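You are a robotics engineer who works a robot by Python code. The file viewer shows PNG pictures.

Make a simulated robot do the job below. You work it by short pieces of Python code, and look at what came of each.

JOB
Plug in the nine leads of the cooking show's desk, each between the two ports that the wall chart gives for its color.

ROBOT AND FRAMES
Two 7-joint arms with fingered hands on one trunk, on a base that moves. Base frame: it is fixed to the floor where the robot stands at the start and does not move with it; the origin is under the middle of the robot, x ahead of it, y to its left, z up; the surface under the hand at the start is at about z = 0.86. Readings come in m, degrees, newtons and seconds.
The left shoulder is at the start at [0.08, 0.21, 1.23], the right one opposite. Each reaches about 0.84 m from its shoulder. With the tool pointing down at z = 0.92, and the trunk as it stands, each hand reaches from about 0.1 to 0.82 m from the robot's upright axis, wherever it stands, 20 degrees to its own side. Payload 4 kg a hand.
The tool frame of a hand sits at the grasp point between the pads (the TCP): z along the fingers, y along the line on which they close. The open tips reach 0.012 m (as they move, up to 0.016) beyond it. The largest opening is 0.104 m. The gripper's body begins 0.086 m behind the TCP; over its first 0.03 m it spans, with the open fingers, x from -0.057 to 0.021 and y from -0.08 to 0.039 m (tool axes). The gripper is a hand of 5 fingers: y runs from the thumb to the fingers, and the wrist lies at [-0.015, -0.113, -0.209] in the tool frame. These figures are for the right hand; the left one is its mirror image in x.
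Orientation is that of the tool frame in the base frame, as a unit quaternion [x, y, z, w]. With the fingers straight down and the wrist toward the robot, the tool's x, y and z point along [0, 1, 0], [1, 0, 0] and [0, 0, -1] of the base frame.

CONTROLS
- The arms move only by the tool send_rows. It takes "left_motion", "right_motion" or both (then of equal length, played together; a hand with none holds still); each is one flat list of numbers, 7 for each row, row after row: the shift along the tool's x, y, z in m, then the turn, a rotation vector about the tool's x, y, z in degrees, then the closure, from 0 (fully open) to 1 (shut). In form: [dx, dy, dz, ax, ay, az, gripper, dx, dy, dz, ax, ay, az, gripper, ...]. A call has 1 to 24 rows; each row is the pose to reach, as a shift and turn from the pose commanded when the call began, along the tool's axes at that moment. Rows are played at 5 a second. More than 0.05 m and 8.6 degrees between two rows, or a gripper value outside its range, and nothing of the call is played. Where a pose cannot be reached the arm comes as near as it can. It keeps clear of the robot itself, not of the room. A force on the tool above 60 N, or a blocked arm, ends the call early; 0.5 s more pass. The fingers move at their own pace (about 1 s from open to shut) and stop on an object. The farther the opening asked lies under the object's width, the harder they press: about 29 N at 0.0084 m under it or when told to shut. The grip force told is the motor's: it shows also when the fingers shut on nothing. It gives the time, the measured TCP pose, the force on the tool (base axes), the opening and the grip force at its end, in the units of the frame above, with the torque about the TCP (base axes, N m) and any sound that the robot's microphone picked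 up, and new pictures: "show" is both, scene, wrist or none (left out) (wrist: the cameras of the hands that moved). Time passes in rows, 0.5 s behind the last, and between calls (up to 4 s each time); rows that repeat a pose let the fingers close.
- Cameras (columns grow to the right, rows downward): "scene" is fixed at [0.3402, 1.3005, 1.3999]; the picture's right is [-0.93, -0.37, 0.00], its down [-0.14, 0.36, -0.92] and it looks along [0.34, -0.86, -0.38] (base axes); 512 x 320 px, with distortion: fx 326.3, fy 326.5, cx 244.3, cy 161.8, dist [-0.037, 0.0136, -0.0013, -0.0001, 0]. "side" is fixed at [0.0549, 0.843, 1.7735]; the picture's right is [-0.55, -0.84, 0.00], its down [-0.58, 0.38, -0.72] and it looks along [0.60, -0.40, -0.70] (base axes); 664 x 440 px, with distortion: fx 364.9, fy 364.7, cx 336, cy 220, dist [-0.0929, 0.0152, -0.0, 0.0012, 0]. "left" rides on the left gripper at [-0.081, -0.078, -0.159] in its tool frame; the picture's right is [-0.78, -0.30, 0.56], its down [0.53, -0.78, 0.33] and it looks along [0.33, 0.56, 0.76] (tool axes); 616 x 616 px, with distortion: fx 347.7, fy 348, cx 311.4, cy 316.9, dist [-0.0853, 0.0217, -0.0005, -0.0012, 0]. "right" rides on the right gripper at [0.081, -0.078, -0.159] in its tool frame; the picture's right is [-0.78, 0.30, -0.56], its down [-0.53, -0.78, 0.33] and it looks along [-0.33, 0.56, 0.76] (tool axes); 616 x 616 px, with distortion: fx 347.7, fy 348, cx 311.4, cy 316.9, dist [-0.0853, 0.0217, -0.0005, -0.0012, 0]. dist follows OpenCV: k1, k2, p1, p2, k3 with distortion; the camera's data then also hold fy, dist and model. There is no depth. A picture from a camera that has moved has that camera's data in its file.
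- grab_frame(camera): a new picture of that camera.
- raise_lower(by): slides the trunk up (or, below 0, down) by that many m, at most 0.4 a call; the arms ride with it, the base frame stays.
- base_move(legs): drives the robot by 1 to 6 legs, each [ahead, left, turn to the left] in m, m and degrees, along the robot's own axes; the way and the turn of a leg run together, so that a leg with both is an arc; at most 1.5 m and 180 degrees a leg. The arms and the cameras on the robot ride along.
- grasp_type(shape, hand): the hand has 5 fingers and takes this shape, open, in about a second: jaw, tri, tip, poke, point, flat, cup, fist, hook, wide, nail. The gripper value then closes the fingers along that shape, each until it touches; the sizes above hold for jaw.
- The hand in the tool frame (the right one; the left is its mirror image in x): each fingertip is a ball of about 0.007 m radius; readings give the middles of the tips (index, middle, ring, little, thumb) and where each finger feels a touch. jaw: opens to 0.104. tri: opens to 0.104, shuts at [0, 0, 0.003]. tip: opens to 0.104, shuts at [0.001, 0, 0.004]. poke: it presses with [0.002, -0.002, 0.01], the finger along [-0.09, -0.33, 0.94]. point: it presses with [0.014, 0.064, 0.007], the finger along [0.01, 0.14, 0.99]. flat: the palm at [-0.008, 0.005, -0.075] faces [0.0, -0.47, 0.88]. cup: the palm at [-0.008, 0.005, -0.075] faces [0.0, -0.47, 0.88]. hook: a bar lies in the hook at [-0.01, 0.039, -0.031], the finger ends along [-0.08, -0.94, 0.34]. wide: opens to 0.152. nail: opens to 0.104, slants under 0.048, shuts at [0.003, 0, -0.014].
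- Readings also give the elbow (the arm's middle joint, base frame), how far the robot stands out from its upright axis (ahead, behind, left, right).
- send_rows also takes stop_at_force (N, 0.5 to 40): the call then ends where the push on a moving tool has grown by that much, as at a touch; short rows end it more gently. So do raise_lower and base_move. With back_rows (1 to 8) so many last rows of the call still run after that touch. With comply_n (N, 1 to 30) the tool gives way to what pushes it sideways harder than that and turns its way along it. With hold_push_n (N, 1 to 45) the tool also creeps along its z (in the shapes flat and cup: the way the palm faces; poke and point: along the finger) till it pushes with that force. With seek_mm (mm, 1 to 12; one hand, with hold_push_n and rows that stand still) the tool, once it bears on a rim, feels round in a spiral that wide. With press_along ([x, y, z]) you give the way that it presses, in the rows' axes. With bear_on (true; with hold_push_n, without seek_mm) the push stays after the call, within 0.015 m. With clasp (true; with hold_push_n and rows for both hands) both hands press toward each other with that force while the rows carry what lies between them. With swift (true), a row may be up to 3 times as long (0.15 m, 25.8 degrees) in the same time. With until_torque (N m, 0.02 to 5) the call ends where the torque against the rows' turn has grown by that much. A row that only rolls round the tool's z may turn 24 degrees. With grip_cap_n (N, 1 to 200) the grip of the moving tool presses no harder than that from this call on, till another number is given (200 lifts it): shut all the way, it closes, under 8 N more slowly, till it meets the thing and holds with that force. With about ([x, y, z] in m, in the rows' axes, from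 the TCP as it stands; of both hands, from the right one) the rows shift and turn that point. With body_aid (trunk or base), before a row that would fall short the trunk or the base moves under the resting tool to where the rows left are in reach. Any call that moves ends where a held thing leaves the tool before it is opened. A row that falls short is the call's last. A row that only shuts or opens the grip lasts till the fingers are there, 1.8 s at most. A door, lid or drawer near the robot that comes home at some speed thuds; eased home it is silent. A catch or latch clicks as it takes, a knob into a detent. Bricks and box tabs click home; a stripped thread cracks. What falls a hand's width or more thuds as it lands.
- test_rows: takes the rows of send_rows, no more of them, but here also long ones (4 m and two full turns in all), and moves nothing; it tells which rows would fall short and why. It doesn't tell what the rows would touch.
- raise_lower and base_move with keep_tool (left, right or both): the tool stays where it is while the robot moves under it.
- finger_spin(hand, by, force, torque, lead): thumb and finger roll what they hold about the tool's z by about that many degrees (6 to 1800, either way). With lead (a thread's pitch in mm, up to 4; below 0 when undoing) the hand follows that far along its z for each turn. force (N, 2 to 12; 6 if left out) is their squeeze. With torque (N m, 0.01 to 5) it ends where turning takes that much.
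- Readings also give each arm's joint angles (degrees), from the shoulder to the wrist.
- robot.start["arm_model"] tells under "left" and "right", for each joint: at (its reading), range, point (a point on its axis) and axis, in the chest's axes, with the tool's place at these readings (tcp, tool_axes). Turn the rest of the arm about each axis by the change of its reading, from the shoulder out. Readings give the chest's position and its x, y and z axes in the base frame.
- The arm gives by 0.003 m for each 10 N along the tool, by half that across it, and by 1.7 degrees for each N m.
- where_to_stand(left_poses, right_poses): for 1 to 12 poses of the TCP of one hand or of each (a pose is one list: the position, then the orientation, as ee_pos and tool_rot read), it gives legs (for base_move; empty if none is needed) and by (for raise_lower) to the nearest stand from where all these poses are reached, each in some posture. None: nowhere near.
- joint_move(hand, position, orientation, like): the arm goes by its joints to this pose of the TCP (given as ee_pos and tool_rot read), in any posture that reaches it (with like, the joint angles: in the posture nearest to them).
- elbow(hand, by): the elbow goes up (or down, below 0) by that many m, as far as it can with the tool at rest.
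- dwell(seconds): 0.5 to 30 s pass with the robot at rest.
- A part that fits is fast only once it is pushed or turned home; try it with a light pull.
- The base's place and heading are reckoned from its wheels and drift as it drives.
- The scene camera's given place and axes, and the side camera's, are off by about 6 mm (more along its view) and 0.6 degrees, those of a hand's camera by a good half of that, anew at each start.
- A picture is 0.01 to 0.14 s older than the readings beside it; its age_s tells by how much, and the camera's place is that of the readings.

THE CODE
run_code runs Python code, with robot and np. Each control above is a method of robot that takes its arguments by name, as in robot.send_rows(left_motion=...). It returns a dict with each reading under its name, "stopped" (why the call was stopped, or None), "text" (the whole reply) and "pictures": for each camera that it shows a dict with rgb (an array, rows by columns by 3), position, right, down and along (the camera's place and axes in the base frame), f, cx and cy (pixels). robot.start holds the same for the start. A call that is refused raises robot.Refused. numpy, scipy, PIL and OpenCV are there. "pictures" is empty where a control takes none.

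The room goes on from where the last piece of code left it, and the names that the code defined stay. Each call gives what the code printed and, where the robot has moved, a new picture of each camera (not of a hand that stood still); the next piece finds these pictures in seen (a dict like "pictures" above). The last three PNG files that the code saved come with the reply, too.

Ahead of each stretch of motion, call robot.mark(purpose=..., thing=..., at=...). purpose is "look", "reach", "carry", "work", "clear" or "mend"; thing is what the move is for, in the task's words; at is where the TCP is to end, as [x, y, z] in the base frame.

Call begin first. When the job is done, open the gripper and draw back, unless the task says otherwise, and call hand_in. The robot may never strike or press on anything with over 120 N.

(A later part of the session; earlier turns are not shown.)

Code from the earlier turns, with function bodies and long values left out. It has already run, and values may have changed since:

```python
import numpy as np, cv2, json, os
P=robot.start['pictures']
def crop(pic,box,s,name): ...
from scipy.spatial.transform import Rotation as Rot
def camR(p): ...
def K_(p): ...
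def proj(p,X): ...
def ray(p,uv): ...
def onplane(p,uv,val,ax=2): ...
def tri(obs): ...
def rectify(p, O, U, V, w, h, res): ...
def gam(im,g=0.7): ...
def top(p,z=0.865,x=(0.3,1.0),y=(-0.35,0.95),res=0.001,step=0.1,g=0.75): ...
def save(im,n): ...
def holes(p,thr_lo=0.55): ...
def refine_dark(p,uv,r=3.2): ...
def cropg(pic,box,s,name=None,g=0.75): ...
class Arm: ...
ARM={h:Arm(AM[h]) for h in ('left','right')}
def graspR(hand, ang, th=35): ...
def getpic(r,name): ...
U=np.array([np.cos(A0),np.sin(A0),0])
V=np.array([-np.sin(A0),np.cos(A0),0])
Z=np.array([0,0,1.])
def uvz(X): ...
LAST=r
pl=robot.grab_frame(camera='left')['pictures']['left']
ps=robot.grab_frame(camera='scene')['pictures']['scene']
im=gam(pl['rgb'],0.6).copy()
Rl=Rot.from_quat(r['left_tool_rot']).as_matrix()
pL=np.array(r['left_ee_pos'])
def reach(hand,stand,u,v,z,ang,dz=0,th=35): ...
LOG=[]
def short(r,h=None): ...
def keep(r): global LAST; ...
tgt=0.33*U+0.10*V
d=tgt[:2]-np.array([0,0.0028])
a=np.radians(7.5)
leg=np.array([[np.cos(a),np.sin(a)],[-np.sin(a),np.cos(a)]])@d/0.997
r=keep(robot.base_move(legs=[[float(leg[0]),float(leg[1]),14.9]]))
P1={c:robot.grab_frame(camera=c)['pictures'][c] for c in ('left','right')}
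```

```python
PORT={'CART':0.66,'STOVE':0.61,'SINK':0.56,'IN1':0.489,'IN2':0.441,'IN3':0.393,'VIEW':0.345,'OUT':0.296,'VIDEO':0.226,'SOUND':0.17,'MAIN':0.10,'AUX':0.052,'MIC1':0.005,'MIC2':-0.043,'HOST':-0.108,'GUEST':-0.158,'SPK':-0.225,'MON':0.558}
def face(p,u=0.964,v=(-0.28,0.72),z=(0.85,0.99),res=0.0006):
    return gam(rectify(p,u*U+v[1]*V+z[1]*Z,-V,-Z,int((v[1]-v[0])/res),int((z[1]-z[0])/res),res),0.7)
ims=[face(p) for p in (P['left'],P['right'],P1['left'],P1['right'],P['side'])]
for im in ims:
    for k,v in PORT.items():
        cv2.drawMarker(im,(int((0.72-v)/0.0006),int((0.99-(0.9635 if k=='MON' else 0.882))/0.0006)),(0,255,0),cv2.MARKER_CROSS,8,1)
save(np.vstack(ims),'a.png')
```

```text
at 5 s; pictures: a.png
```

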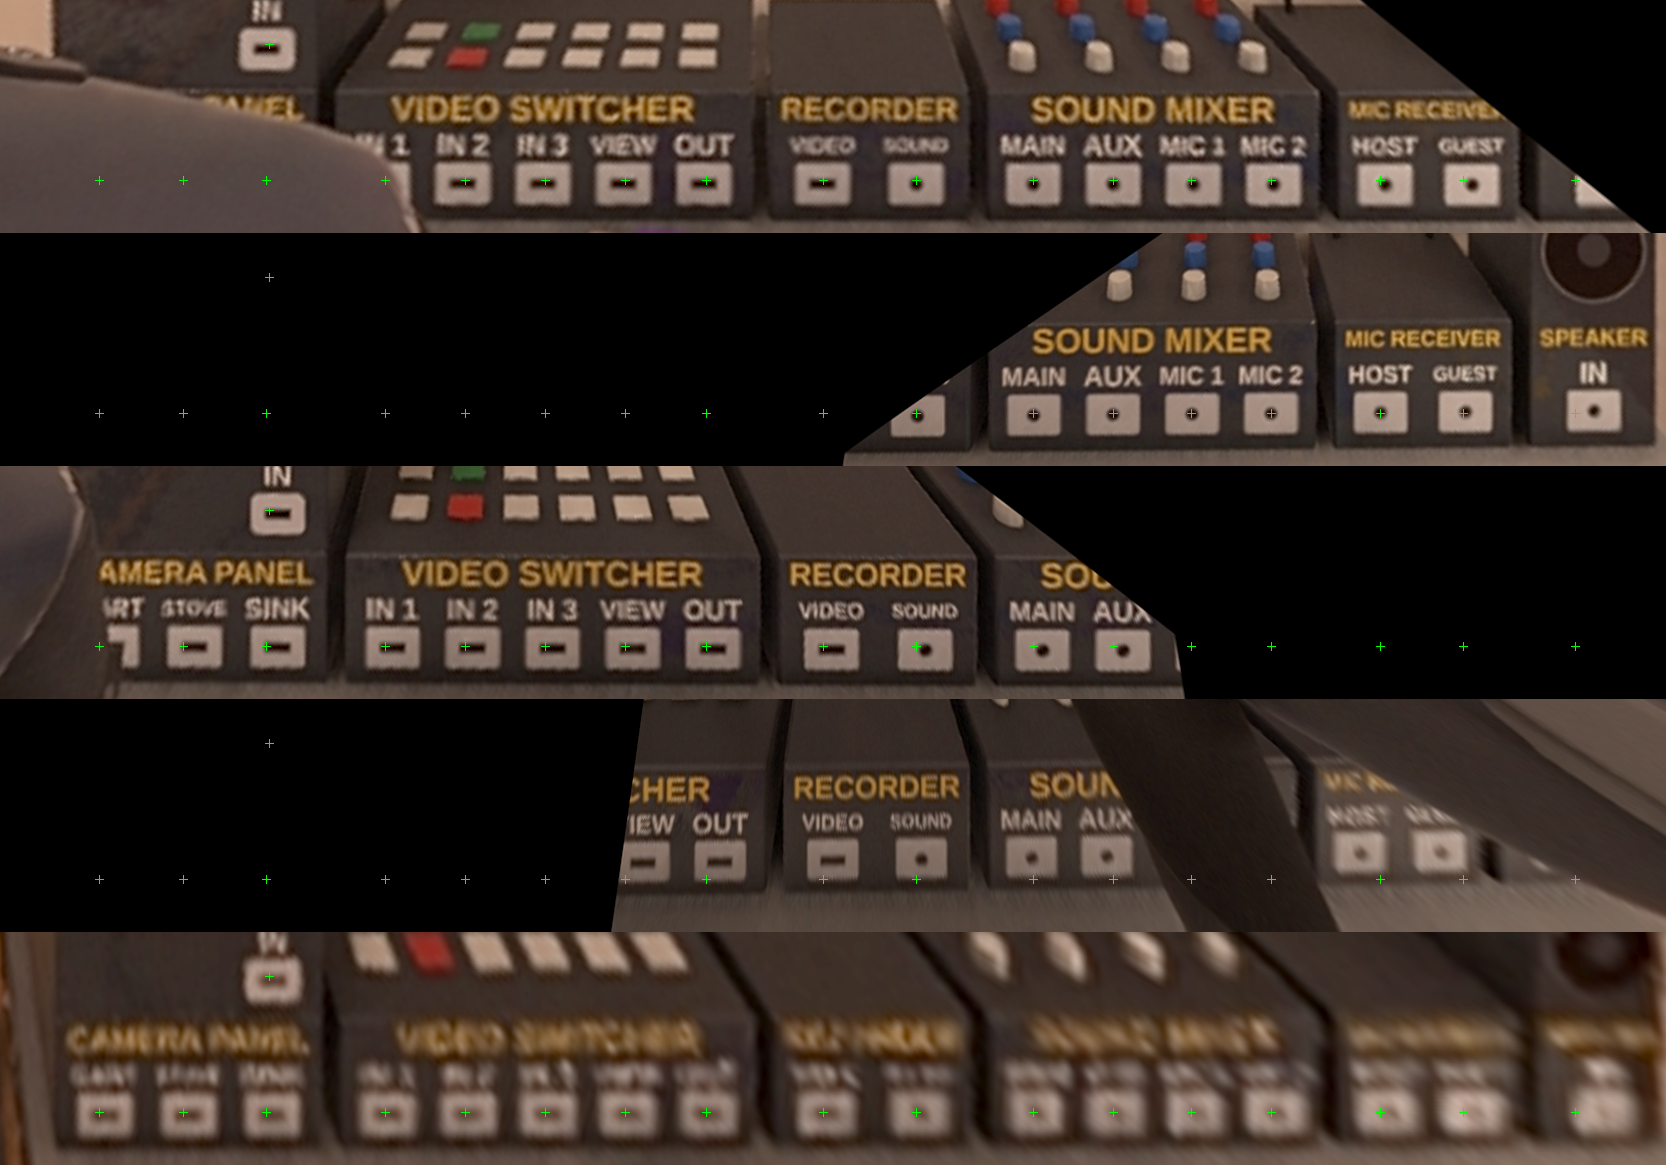

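```python
from scipy.sparse import lil_matrix
PORT.update({'CART':0.6555,'STOVE':0.6065,'SINK':0.5575,'SPK':-0.235})
NAMES=list(PORT); HD={'CART','STOVE','SINK','IN1','IN2','IN3','VIEW','OUT','VIDEO','MON'}
# desk frame D: x=u (faces at 0.964), y=v, z ; stand s: odom = Rz(yaw)*D + (tx,ty)
CAL={'mount':{c:np.zeros(6) for c in ('left','right','side','scene')},'stand':{0:np.array([0,0,np.radians(15.)]),1:np.array([0.008,0.006,np.radians(15.)])},
     'port':{k:np.array([0.964,v,0.9625 if k=='MON' else 0.881]) for k,v in PORT.items()},'pts':{}}
STAND=1
def Rz(a): return np.array([[np.cos(a),-np.sin(a),0],[np.sin(a),np.cos(a),0],[0,0,1.]])
def d2o(X,s=None):
    t=CAL['stand'][STAND if s is None else s]; return np.asarray(X)@Rz(t[2]).T+np.array([t[0],t[1],0])
def o2d(X,s=None):
    t=CAL['stand'][STAND if s is None else s]; return (np.asarray(X)-np.array([t[0],t[1],0]))@Rz(t[2])
def corr(p,m,t):
    Rc=camR(p).T; pos=p['position']+Rc@m[:3]; Rc=Rc@Rot.from_rotvec(m[3:]).as_matrix()
    Rr=Rz(t[2]); pos=Rr.T@(pos-np.array([t[0],t[1],0])); Rc=Rr.T@Rc
    q=dict(p); q.update(position=pos,right=Rc[:,0],down=Rc[:,1],along=Rc[:,2]); return q
def cal(p,cam,s=None):
    if cam in('side','scene'): s=0
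    return corr(p,CAL['mount'][cam],CAL['stand'][STAND if s is None else s])
RES=0.0004
def tmpl(hd):
    n=8; w,h=int(0.040/RES),int(0.031/RES)
    x=(np.arange(w*n)-(w*n-1)/2)*RES/n; y=(np.arange(h*n)-(h*n-1)/2)*RES/n; X,Y=np.meshgrid(x,y)
    t=np.where((abs(X)<0.0163)&(abs(Y)<0.0125),1.,0.25)
    t[((abs(X)<0.0078)&(abs(Y)<0.0028)) if hd else (X*X+Y*Y<0.0038**2)]=0.1
    t=cv2.resize(t.astype(np.float32),(w,h),interpolation=cv2.INTER_AREA); return cv2.GaussianBlur(t,(0,0),1.8)
TM={True:tmpl(True),False:tmpl(False)}
def find_ports(q,search=0.012,thr=0.86,names=None):
    out={}
    for k in names or NAMES:
        X=CAL['port'][k]; uv=proj(q,X); H,Wd=q['rgb'].shape[:2]
        cs=proj(q,X+np.array([[0,a,b] for a in(-.018,.018) for b in(-.014,.014)]))
        if cs.min()<1 or cs[:,0].max()>Wd-2 or cs[:,1].max()>H-2: continue
        T=TM[k in HD]; m=int(search/RES); h,w=T.shape[0]+2*m,T.shape[1]+2*m
        O=X+np.array([0,(w-1)/2*RES,(h-1)/2*RES])
        im=rectify(q,O,[0,-1,0],[0,0,-1],w,h,RES).astype(np.float32).mean(2)
        c=cv2.matchTemplate(im,T,cv2.TM_CCOEFF_NORMED); j,i=np.unravel_index(c.argmax(),c.shape)
        if c[j,i]<thr or i in(0,2*m) or j in(0,2*m): continue
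        di=0.5*(c[j,i-1]-c[j,i+1])/(c[j,i-1]-2*c[j,i]+c[j,i+1]); dj=0.5*(c[j-1,i]-c[j+1,i])/(c[j-1,i]-2*c[j,i]+c[j+1,i])
        Y=X+np.array([0,-(i+di-m)*RES,-(j+dj-m)*RES]); out[k]=(proj(q,Y),Y-X,float(c[j,i]))
    return out
VIEWS=[]
def add_view(p,cam,s=None,show=True,**kw):
    s=STAND if s is None else s
    if cam in('side','scene'): s=0
    f=find_ports(cal(p,cam,s),**kw)
    v={'p':{k:x for k,x in p.items() if k!='rgb'},'cam':cam,'s':s,'obs':{k:x[0] for k,x in f.items()}}
    if show: print(cam,s,' '.join('%s(%.1f,%.1f|%.2f)'%(k,x[1][1]*1e3,x[1][2]*1e3,x[2]) for k,x in f.items()))
    VIEWS.append(v); return v
add_view(P['left'],'left',0); add_view(P['right'],'right',0); add_view(P['side'],'side',0,thr=0.8); add_view(P1['left'],'left',1); add_view(P1['right'],'right',1,search=0.018);
```

```text
left 0 IN2(1.6,-0.7|0.97) IN3(1.4,-0.8|0.97) VIEW(1.2,-0.8|0.97) OUT(1.9,-0.8|0.97) VIDEO(0.7,-0.9|0.97) SOUND(0.5,-1.0|0.97) MAIN(0.3,-1.1|0.98) AUX(0.3,-1.2|0.98) MIC1(-0.9,-1.3|0.98) MIC2(-0.9,-1.4|0.98) HOST(-3.0,-1.4|0.97) GUEST(-5.0,-1.5|0.98) MON(2.0,-1.7|0.97)
right 0 MAIN(-0.1,0.1|0.98) AUX(0.4,0.5|0.98) MIC1(-0.1,0.8|0.98) MIC2(0.6,1.2|0.98) HOST(-0.2,1.7|0.97) GUEST(-1.1,2.1|0.97) SPK(-1.2,2.7|0.97)
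side 0 CART(1.7,-0.3|0.91) STOVE(0.5,-0.3|0.91) SINK(-0.7,-0.1|0.89) IN1(-1.5,0.1|0.89) IN2(-1.8,0.3|0.87) IN3(-1.6,0.4|0.89) VIEW(-1.3,0.5|0.85) OUT(-0.8,0.7|0.86) VIDEO(-1.5,0.7|0.87) SOUND(-1.6,1.1|0.88) MAIN(-1.4,1.5|0.82) AUX(-1.2,1.5|0.83) MIC1(-1.8,1.3|0.83) MIC2(-1.9,1.8|0.85) HOST(-4.0,2.0|0.81) MON(-1.5,-1.3|0.92)
left 1 STOVE(-2.8,-7.9|0.97) SINK(-4.8,-8.1|0.98) IN1(-6.6,-8.4|0.97) IN2(-7.7,-8.6|0.97) IN3(-8.6,-8.8|0.97) VIEW(-9.9,-9.0|0.97) OUT(-9.9,-9.2|0.97) MON(-5.3,-8.1|0.98)
right 1 OUT(-5.8,-11.6|0.94) VIDEO(-8.6,-10.6|0.95) SOUND(-9.9,-9.7|0.97) MAIN(-11.2,-8.7|0.96) AUX(-11.8,-8.1|0.97) HOST(-15.6,-5.8|0.92) GUEST(-17.4,-5.2|0.92)
at 5 s; pictures: none, as the robot has not moved
```

```python
CAMS=['left','right','side','scene']
GROUPS=[['CART','STOVE','SINK'],['IN1','IN2','IN3','VIEW','OUT'],['MAIN','AUX','MIC1','MIC2']]
PRI={}   # extra priors: name -> (axis,value,sigma)
def BA(verbose=True):
    ss=sorted(CAL['stand']); pts=list(CAL['pts']); nv=len(VIEWS)
    x0=np.concatenate([CAL['mount'][c] for c in CAMS]+[CAL['stand'][s] for s in ss]+[CAL['port'][k] for k in NAMES]+[CAL['pts'][k] for k in pts]+[v.get('d',np.zeros(6)) for v in VIEWS])
    oS=24; oP=oS+3*len(ss); oQ=oP+3*len(NAMES); oV=oQ+3*len(pts)
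    idx={k:oP+3*i for i,k in enumerate(NAMES)}; idx.update({k:oQ+3*i for i,k in enumerate(pts)})
    def res(x,dep=None):
        out=[]
        def add(r,cols):
            r=np.atleast_1d(r); out.append(r)
            if dep is not None: dep.append((len(r),cols))
        for i,c in enumerate(CAMS):
            sg=np.array([.003]*3+[.0045]*3) if i<2 else np.array([.006,.006,.012]+[.008]*3)
            add(x[6*i:6*i+6]/sg,range(6*i,6*i+6))
        pp=x[oP:oQ].reshape(-1,3); allp=range(oP,oQ)
        add((pp[:,0]-0.964)/0.0002,allp); add((pp[:-1,2]-pp[:-1,2].mean())/0.0001,allp); add((pp[NAMES.index('MAIN'),1]-0.1)/1e-4,allp)
        for g in GROUPS:
            v=pp[[NAMES.index(k) for k in g],1]; dv=np.diff(v); add((dv-dv.mean())/0.0001,allp)
        add((pp[:,1]-np.array([PORT[k] for k in NAMES]))/0.02,allp)
        for k,(ax,val,sg) in PRI.items(): add((x[idx[k]+ax]-val)/sg,[idx[k]+ax])
        for j,s in enumerate(ss): add((x[oS+3*j:oS+3*j+3]-x0[oS+3*j:oS+3*j+3])/0.1,range(oS+3*j,oS+3*j+3))
        for n,v in enumerate(VIEWS):
            ci=6*CAMS.index(v['cam']); si=oS+3*ss.index(v['s']); d=x[oV+6*n:oV+6*n+6]
            add(d/np.array([.0003]*3+[.0012]*3),range(oV+6*n,oV+6*n+6))
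            if not v['obs']: continue
            q=corr(v['p'],x[ci:ci+6]+d,x[si:si+3]); ks=list(v['obs'])
            e=(proj(q,np.array([x[idx[k]:idx[k]+3] for k in ks]))-np.array([v['obs'][k] for k in ks]))
            v['e']=e
            for k,ee in zip(ks,e): add(ee/(0.25 if k in PORT else 0.5),list(range(ci,ci+6))+list(range(si,si+3))+list(range(oV+6*n,oV+6*n+6))+list(range(idx[k],idx[k]+3)))
        return np.concatenate(out)
    dep=[]; r0=res(x0,dep); Sp=lil_matrix((len(r0),len(x0)),dtype=int); i=0
    for n,cols in dep:
        for c in cols: Sp[i:i+n,c]=1
        i+=n
    from scipy.optimize._numdiff import approx_derivative, group_columns
    Sp=Sp.tocsr(); gr=group_columns(Sp); x=x0.copy()
    for it in range(8):
        r=res(x); J=approx_derivative(res,x,method='2-point',abs_step=1e-7,sparsity=(Sp,gr)).toarray()
        w=1/np.sqrt(np.maximum(1,np.abs(r)/3)) if it>2 else np.ones_like(r)
        Hs=(J*w[:,None]).T@(J*w[:,None]); x=x-np.linalg.solve(Hs,J.T@(w*w*r))
    r=res(x); sd=np.sqrt(np.diag(np.linalg.inv(Hs)))
    for i,c in enumerate(CAMS): CAL['mount'][c]=x[6*i:6*i+6]
    for j,s in enumerate(ss): CAL['stand'][s]=x[oS+3*j:oS+3*j+3]
    for k in NAMES: CAL['port'][k]=x[idx[k]:idx[k]+3]
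    for k in pts: CAL['pts'][k]=x[idx[k]:idx[k]+3]
    for n,v in enumerate(VIEWS): v['d']=x[oV+6*n:oV+6*n+6]
    if verbose:
        for i,c in enumerate(CAMS[:2]): print(c,'mount mm',(x[6*i:6*i+3]*1e3).round(1),'deg',np.degrees(x[6*i+3:6*i+6]).round(2),'sd',(sd[6*i:6*i+3]*1e3).round(1),np.degrees(sd[6*i+3:6*i+6]).round(2))
        j=ss.index(STAND); print('stand',STAND,CAL['stand'][STAND][:2],np.degrees(CAL['stand'][STAND][2]).round(2),'sd',sd[oS+3*j:oS+3*j+3],'port z',CAL['port']['MAIN'][2].round(4),sd[idx['MAIN']+2].round(4),'MON z',CAL['port']['MON'][2].round(4))
        print('rms px',[round(float(np.sqrt((v['e']**2).mean())),2) for v in VIEWS if v['obs']][-12:])
BA()
VIEWS.clear()
add_view(P['left'],'left',0); add_view(P['right'],'right',0); add_view(P['side'],'side',0,thr=0.85); add_view(P1['left'],'left',1); add_view(P1['right'],'right',1);
BA(); print(CAL['stand']); print({k:round(v[1],4) for k,v in CAL['port'].items()})
```

```text
left mount mm [ 0.  -1.5  2. ] deg [-0.1   0.01 -0.2 ] sd [2.3 2.4 2.3] [0.18 0.14 0.15]
right mount mm [ 0.5  1.5 -2. ] deg [-0.09 -0.08  0.19] sd [2.4 2.3 2.5] [0.16 0.18 0.15]
stand 1 [ 0.0066 -0.0053] 15.06 sd [0.0039 0.0035 0.0034] port z 0.8775 0.0037 MON z 0.958
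rms px [0.03, 0.04, 0.05, 0.03, 0.02]
left 0 IN2(-0.2,-0.1|0.97) IN3(-0.1,-0.1|0.97) VIEW(-0.2,-0.2|0.97) OUT(-0.3,-0.1|0.97) VIDEO(-0.3,-0.1|0.97) SOUND(-0.2,-0.1|0.97) MAIN(-0.3,-0.2|0.98) AUX(-0.2,-0.3|0.98) MIC1(-0.3,-0.3|0.98) MIC2(-0.3,-0.4|0.98) HOST(-0.5,-0.3|0.98) GUEST(-0.6,-0.4|0.98) MON(-0.1,-0.0|0.97)
right 0 MAIN(0.0,0.3|0.99) AUX(0.0,0.3|0.99) MIC1(0.0,0.3|0.99) MIC2(0.1,0.3|0.99) HOST(0.2,0.3|0.98) GUEST(0.3,0.2|0.99) SPK(0.2,0.3|0.98)
side 0 CART(0.1,0.1|0.91) STOVE(0.1,-0.0|0.91) SINK(0.1,-0.1|0.89) IN1(-0.2,-0.0|0.89) IN2(-0.4,0.1|0.87) IN3(-0.2,-0.1|0.89) VIEW(0.2,-0.1|0.86) OUT(-0.3,-0.1|0.86) VIDEO(-0.0,-0.2|0.87) SOUND(-0.2,-0.0|0.88) MON(-0.3,0.1|0.92)
left 1 STOVE(-0.1,0.2|0.97) SINK(0.1,0.2|0.97) IN1(0.1,0.2|0.97) IN2(0.1,0.2|0.97) IN3(0.2,0.2|0.97) VIEW(0.1,0.2|0.97) OUT(0.2,0.2|0.97) VIDEO(0.2,0.1|0.98) SOUND(0.1,0.2|0.98) MAIN(0.1,0.1|0.98) AUX(-0.1,0.1|0.98) MON(0.1,0.0|0.97)
right 1 OUT(-0.1,-0.4|0.94) VIDEO(-0.1,-0.4|0.95) SOUND(-0.2,-0.3|0.96) MAIN(-0.2,-0.2|0.96) AUX(-0.2,-0.2|0.96) HOST(-0.3,-0.0|0.92) GUEST(-0.3,-0.0|0.92)
left mount mm [ 0.2 -1.5  2. ] deg [-0.1  -0.01 -0.21] sd [2.2 2.5 2.3] [0.18 0.12 0.15]
right mount mm [ 0.4  1.4 -2.1] deg [-0.1  -0.07  0.2 ] sd [2.4 2.3 2.5] [0.16 0.18 0.15]
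stand 1 [ 0.0065 -0.0051] 15.05 sd [0.0039 0.0034 0.0032] port z 0.8774 0.0037 MON z 0.9579
rms px [0.03, 0.03, 0.04, 0.03, 0.02]
{0: array([ 0.006 , -0.0016,  0.2662]), 1: array([ 0.0065, -0.0051,  0.2626])}
{'CART': np.float64(0.662), 'STOVE': np.float64(0.6116), 'SINK': np.float64(0.5611), 'IN1': np.float64(0.4917), 'IN2': np.float64(0.4434), 'IN3': np.float64(0.395), 'VIEW': np.float64(0.3467), 'OUT': np.float64(0.2983), 'VIDEO': np.float64(0.2269), 'SOUND': np.float64(0.1705), 'MAIN': np.float64(0.1), 'AUX': np.float64(0.0518), 'MIC1': np.float64(0.0035), 'MIC2': np.float64(-0.0447), 'HOST': np.float64(-0.1119), 'GUEST': np.float64(-0.164), 'SPK': np.float64(-0.2429), 'MON': np.float64(0.5611)}
at 5 s; pictures: none, as the robot has not moved
```

```python
def topD(q,u,v,z,res,step=0.05,g=0.7,grid=True):
    w=int((v[1]-v[0])/res); h=int((u[1]-u[0])/res)
    im=gam(rectify(q,[u[1],v[1],z],[0,-1,0],[-1,0,0],w,h,res),g).copy()
    if grid:
        ov=im.copy()
        for xx in np.arange(np.ceil(u[0]/step-1e-6)*step,u[1],step):
            j=int(round((u[1]-xx)/res)); cv2.line(ov,(0,j),(w,j),(0,255,255),1); cv2.putText(im,'%.2f'%xx,(2,j-2),0,0.45,(0,255,255),1); cv2.putText(ov,'%.2f'%xx,(2,j-2),0,0.45,(0,255,255),1)
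        for yy in np.arange(np.ceil(v[0]/step-1e-6)*step,v[1],step):
            i=int(round((v[1]-yy)/res)); cv2.line(ov,(i,0),(i,h),(0,255,255),1); cv2.putText(im,'%.2f'%yy,(i+2,12),0,0.45,(0,255,255),1); cv2.putText(ov,'%.2f'%yy,(i+2,12),0,0.45,(0,255,255),1)
        im=cv2.addWeighted(ov,0.25,im,0.75,0)
    return im
qL1=cal(P1['left'],'left'); qR1=cal(P1['right'],'right'); qL0=cal(P['left'],'left',0); qR0=cal(P['right'],'right',0)
ZT=0.857
save(topD(qL1,(0.53,0.97),(0.25,0.65),ZT+0.007,0.00035),'a.png')
cropg(P1['left'],(335,300,445,510),5,'b.png',0.7)
cropg(P1['left'],(400,150,550,330),6,'c.png',0.7);
```

```text
at 5 s; pictures: a.png, b.png, c.png
```

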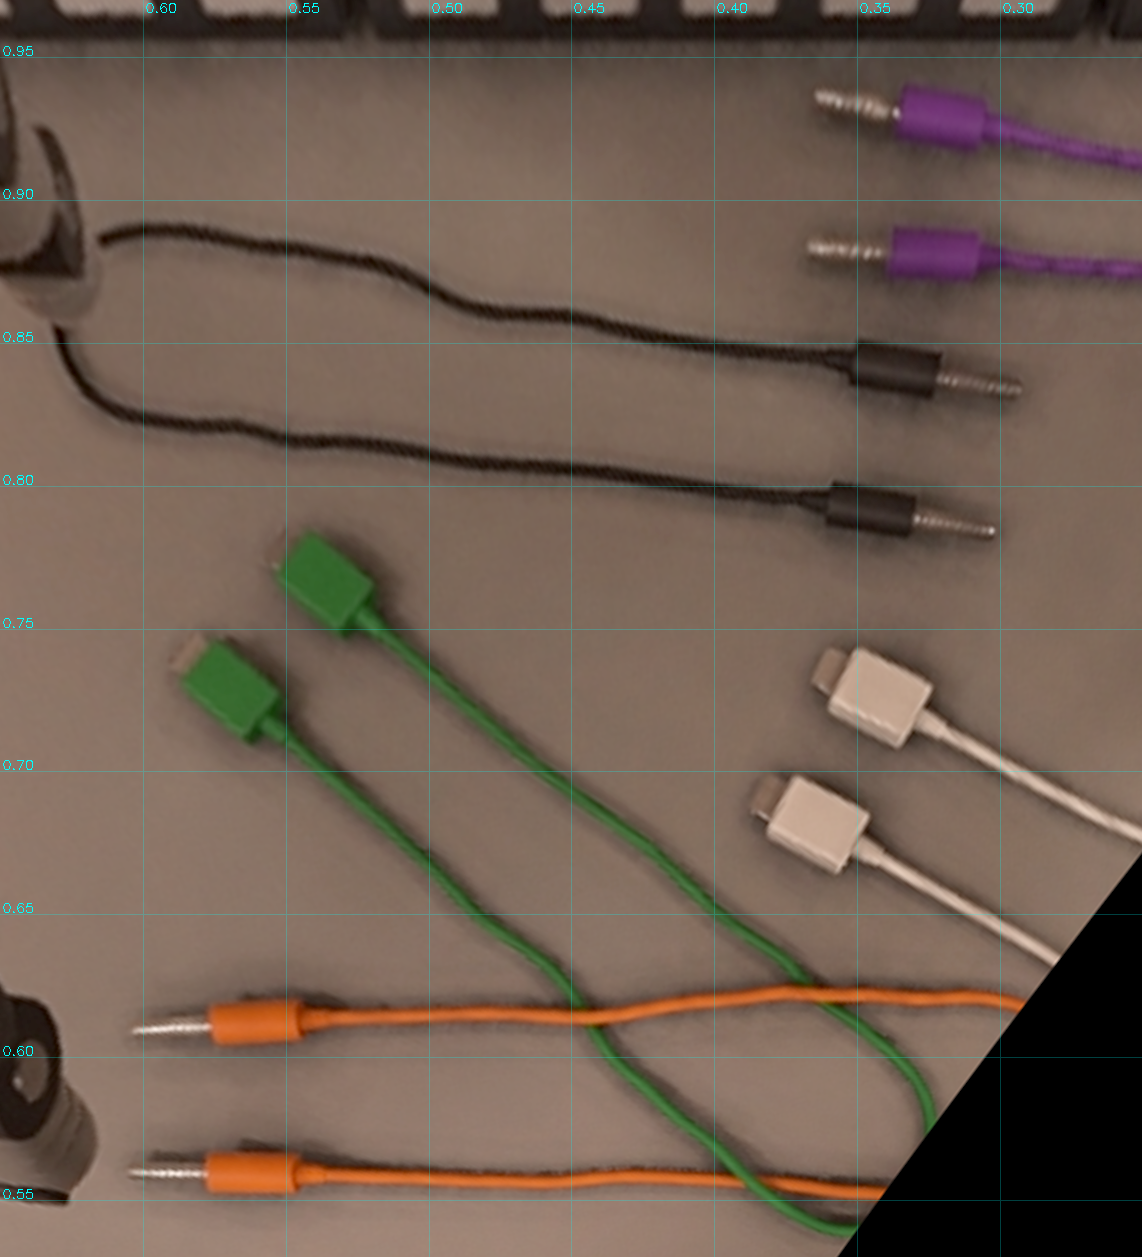

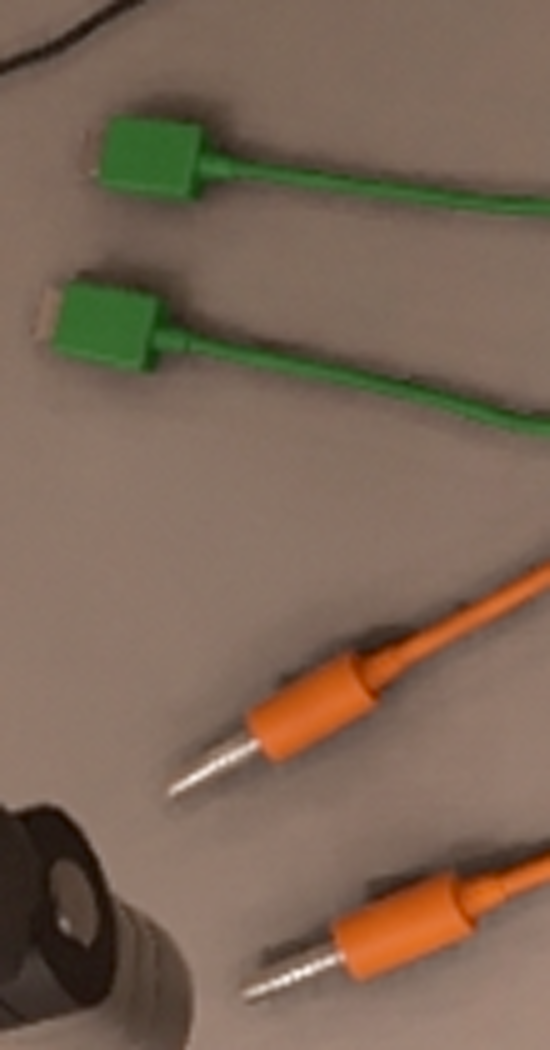

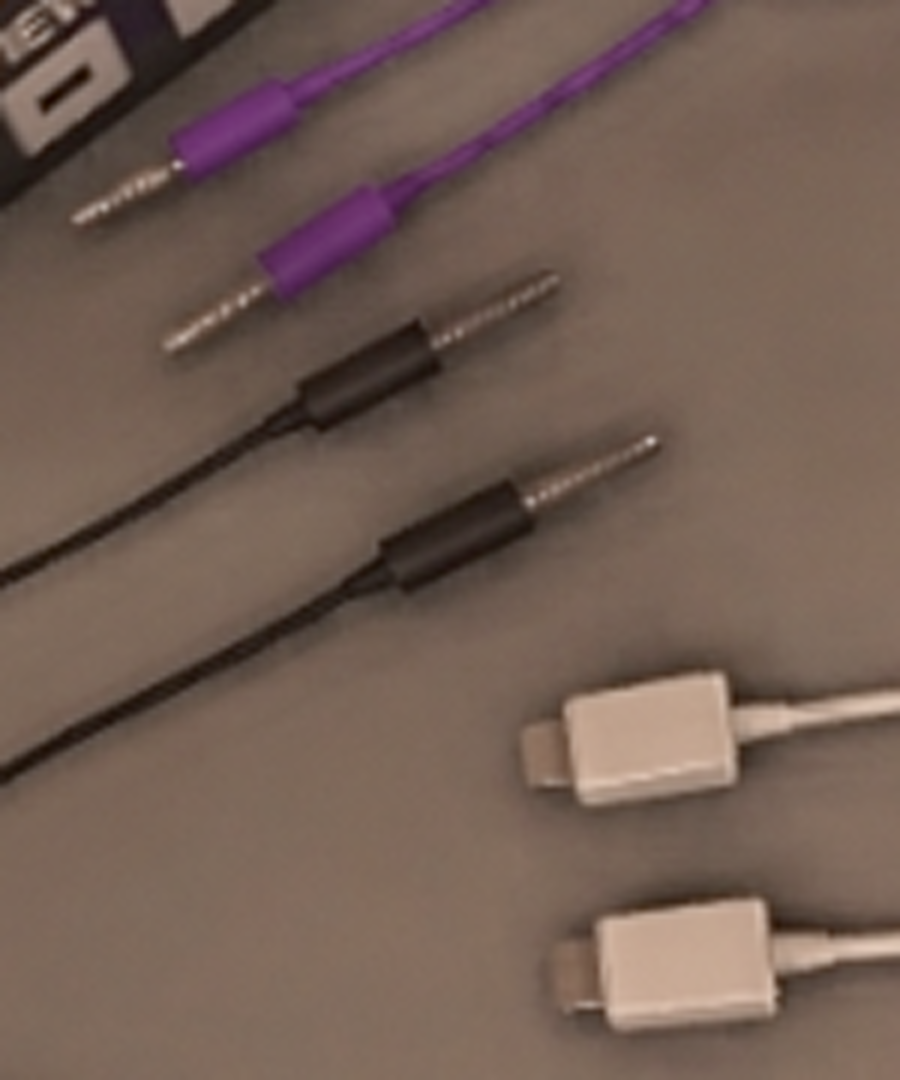

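```python
from scipy.interpolate import CubicSpline, PchipInterpolator
from scipy.spatial.transform import RotationSpline, Slerp
GRIP={'left':0.0,'right':0.0}
def pose(h,r=None,s=None):
    r=r or LAST; t=CAL['stand'][STAND if s is None else s]
    return o2d(np.array(r[h+'_ee_pos']),s), Rz(t[2]).T@Rot.from_quat(r[h+'_tool_rot']).as_matrix()
def gv(op): return float(np.clip(1-op/0.104,0,1))
def mark(purpose,thing,at): robot.mark(purpose=purpose,thing=thing,at=[round(float(a),4) for a in d2o(np.array(at,float))])
def plan(h,wps,step=0.04,rstep=7.5,n=None,start=None,ease=True):
    p0,R0=start or pose(h); Ps=[p0]; Rs=[R0]; G=[GRIP[h]]
    for w in wps:
        Ps.append(np.array(w[0],float)); Rs.append(Rs[-1] if w[1] is None else w[1]); G.append(G[-1] if len(w)<3 or w[2] is None else w[2])
    Ps=np.array(Ps); RR=Rot.from_matrix(np.array(Rs))
    c=np.maximum(np.maximum(np.linalg.norm(np.diff(Ps,axis=0),axis=1)/step,np.degrees((RR[1:]*RR[:-1].inv()).magnitude())/rstep),0.3)
    s=np.r_[0,np.cumsum(c)]; ss=np.linspace(0,s[-1],400)
    pf=PchipInterpolator(s,Ps); rf=Slerp(s,RR); pp=pf(ss); rr=rf(ss)
    dc=np.maximum(np.maximum(np.linalg.norm(np.diff(pp,axis=0),axis=1)/step,np.degrees((rr[1:]*rr[:-1].inv()).magnitude())/rstep),1e-4)
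    cc=np.r_[0,np.cumsum(dc)]
    if n is None: n=max(int(np.ceil(cc[-1]+(1.0 if ease else 0))),1)
    w=np.ones(n)
    if ease and n>=3: w[0]=0.55; w[-1]=0.45
    tt=np.interp(np.cumsum(w)/w.sum()*cc[-1],cc,ss); tt=np.clip(tt,0,s[-1])
    return [(pf(t),rf(t).as_matrix(),float(np.interp(t,s,G))) for t in tt]
def rows(h,path,start=None):
    p0,R0=start or pose(h); out=[]
    for p,R,g in path: out+=list(R0.T@(p-p0))+list(np.degrees(Rot.from_matrix(R0.T@R).as_rotvec()))+[g]
    return [float(x) for x in out]
PIC={}
def send(paths,show='wrist',**kw):
    n=max(len(p) for p in paths.values())
    paths={h:p+[p[-1]]*(n-len(p)) for h,p in paths.items()}
    for i in range(0,n,24):
        a={h+'_motion':rows(h,p[i:i+24]) for h,p in paths.items()}
        if i+24>=n and show: a['show']=show
        r=keep(robot.send_rows(**a,**kw))
        for h,p in paths.items(): GRIP[h]=p[i:i+24][-1][2]
        if r['stopped']: break
    for c,p in r['pictures'].items(): PIC[c]=p
    for h,p in paths.items():
        pp,RR=pose(h); short(r,h); print('   D',pp,'err mm',((pp-p[-1][0])*1e3).round(1),'deg',np.degrees(Rot.from_matrix(RR@p[-1][1].T).as_rotvec()).round(1),'rows',n)
    return r
def test(paths):
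    r=robot.test_rows(**{h+'_motion':rows(h,p if len(p)<=24 else p[1::2][:23]+[p[-1]]) for h,p in paths.items()}); print(r['text']); return r
def snap(c):
    PIC[c]=robot.grab_frame(camera=c)['pictures'][c]; return PIC[c]
TH=32
def tcp_for(c,R,tipz=0.0035):  # TCP so that the middle of the fingertips is at c
    return np.array(c)-R@np.array([0,0,tipz])
Rg=graspR('right',85,TH); c=np.array([0.881,0.321,ZT+0.007])
hov=tcp_for(c,Rg)+np.array([0,0,0.05])
pth=plan('right',[(hov+np.array([0,-0.03,0.05]),Rg,gv(0.045)),(hov,Rg,gv(0.030))])
test({'right':pth})
mark('reach','purple lead',tcp_for(c,Rg))
r=send({'right':pth}); print(r['right_fingertips'])
```

```text
every row is in reach
right fingertips at the last pose, as now bent (base frame): [[0.831, 0.542, 0.916], [0.776, 0.498, 0.953], [0.776, 0.48, 0.951], [0.777, 0.467, 0.951], [0.715, 0.521, 0.916]]
right t 7.4 pos [0.775, 0.5314, 0.9177] F [0.0, -0.7, -0.5] M [-0.01, -0.03, -0.01] open 0.0266 grip 0.0 q [-41.3, 41.9, -1.2, 62.8, -9.0, -58.2, 59.3] elb [0.5283, 0.1514, 0.9922]
  stopped: None {"right joints allow a turn about the tool's z of": [70.0, -110.0]}
   D [0.8814 0.3186 0.9177] err mm [ 0.6 -0.5  0.7] deg [0.1 0.2 0.1] rows 8
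[[0.0005, 0.0211, 0.0045], [-0.0093, -0.0056, -0.0469], [-0.025, -0.0064, -0.0546], [-0.036, -0.0086, -0.0616], [0.0001, -0.0233, 0.0035]]
at 7 s; pictures: scene, right, side
```

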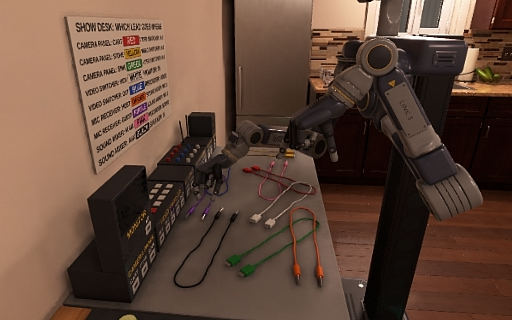

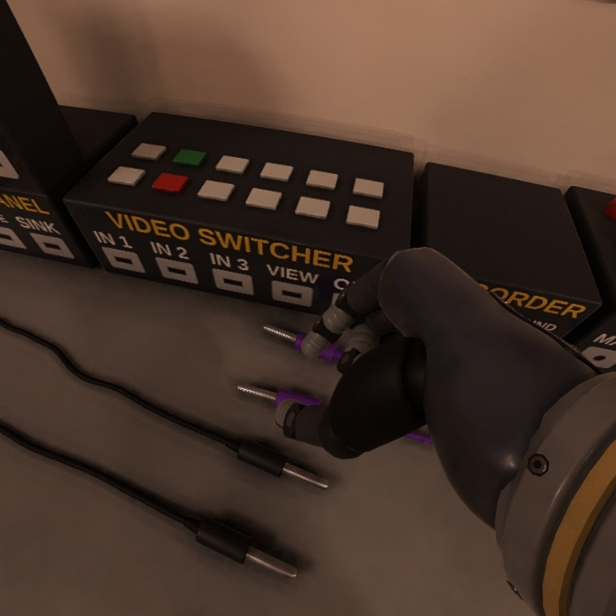

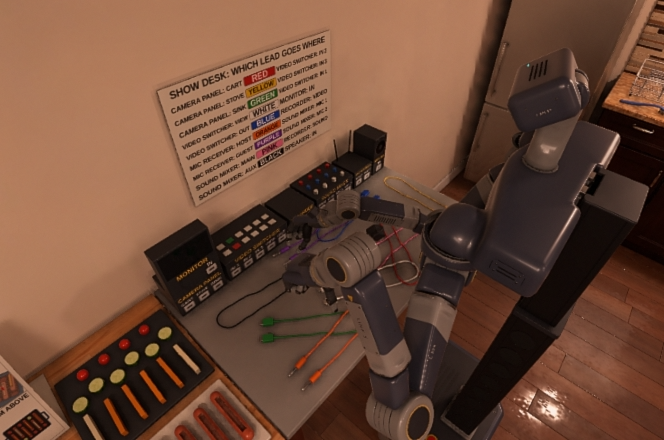

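```python
add_view(PIC['right'],'right'); BA()
def ring(x,r,n=24): a=np.linspace(0,2*np.pi,n,endpoint=False); return np.c_[np.full(n,x),r*np.cos(a),r*np.sin(a)]
def box(x0,x1,w,h): return np.array([[x,y,z] for x in(x0,x1) for y in(-w/2,w/2) for z in(-h/2,h/2)])
DIM={'jl':0.030,'jr':0.007,'pl':0.030,'pr':0.0031,'hl':0.030,'hw':0.021,'hh':0.011,'tl':0.009,'tw':0.014,'th':0.0045}
def parts(kind,D=None):
    D=D or DIM
    if kind=='j':
        l=D['jl']/2; return [np.r_[ring(-l,D['jr']),ring(l,D['jr'])],np.r_[ring(l,D['pr']),ring(l+D['pl']-0.002,D['pr']),ring(l+D['pl'],D['pr']*0.5)],np.r_[ring(-l,0.0037),ring(-l-0.01,0.003)]]
    l=D['hl']/2; return [box(-l,l,D['hw'],D['hh']),box(l,l+D['tl'],D['tw'],D['th']),np.r_[ring(-l,0.0037),ring(-l-0.01,0.003)]]
def plugR(ang,pitch=0,roll=0): return Rot.from_euler('ZYX',[ang,-pitch,roll],degrees=True).as_matrix()
def overlay(q,items,center=None,half=70,s=7,g=0.55,pts=(),name=None):
    c=proj(q,items[0][1] if center is None else center); x0,y0=int(c[0])-half,int(c[1])-half
    M=np.array([[s,0,-x0*s+(s-1)/2],[0,s,-y0*s+(s-1)/2]],float)
    im=cv2.warpAffine(gam(q['rgb'],g),M,(2*half*s,2*half*s),flags=cv2.INTER_CUBIC)
    f=lambda uv: uv@M[:,:2].T+M[:,2]
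    for kind,cc,R in items:
        for i,pt in enumerate(parts(kind)):
            uv=f(proj(q,pt@R.T+cc))
            if kind=='h' and i<2:
                for a in range(8):
                    for b in (1,2,4):
                        if not a&b: cv2.line(im,tuple((uv[a]*16).astype(int)),tuple((uv[a|b]*16).astype(int)),(0,255,0),1,cv2.LINE_AA,4)
            else:
                hl=cv2.convexHull((uv*16).astype(np.int32)); cv2.polylines(im,[hl],True,(0,255,0),1,cv2.LINE_AA,4)
    for X,rad in pts:
        uv=f(proj(q,X)); d=(X-q['position'])@q['along']
        cv2.circle(im,tuple((uv*16).astype(int)),int(16*s*q['f']*rad/d),(0,255,255),1,cv2.LINE_AA,4)
    if name: save(im,name)
    print('crop origin',x0,y0,'scale',s)
    return im
def tips(h,r=None):
    r=r or LAST; p,R=pose(h,r); t=np.array(r[h+'_fingertips']); return [(p+R@t[0],0.007),(p+R@t[4],0.007)]
q=cal(PIC['right'],'right'); H1=PIC['right']
its=[('j',np.array([0.881,0.323,ZT+.007]),plugR(85)),('j',np.array([0.929,0.3205,ZT+.007]),plugR(80)),('j',np.array([0.841,0.3365,ZT+.007]),plugR(-102))]
overlay(q,its,half=100,s=6,pts=tips('right'),name='a.png');
```

```text
right 1 SINK(1.3,3.8|0.97) IN1(1.0,4.1|0.98) IN2(1.0,4.2|0.98) IN3(1.1,4.4|0.97) VIEW(1.3,4.6|0.95)
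left mount mm [ 0.8 -4.3 -0.5] deg [ 0.05 -0.02 -0.21] sd [1.8 2.2 1.9] [0.16 0.11 0.12]
right mount mm [ 4.3  2.2 -3.5] deg [-0.04  0.14  0.3 ] sd [1.8 1.8 2.2] [0.14 0.16 0.11]
stand 1 [ 0.0076 -0.0076] 15.01 sd [0.0035 0.0029 0.0024] port z 0.8818 0.0032 MON z 0.962
rms px [0.03, 0.03, 0.04, 0.05, 0.04, 0.04]
crop origin 195 307 scale 6
at 7 s; pictures: a.png
```

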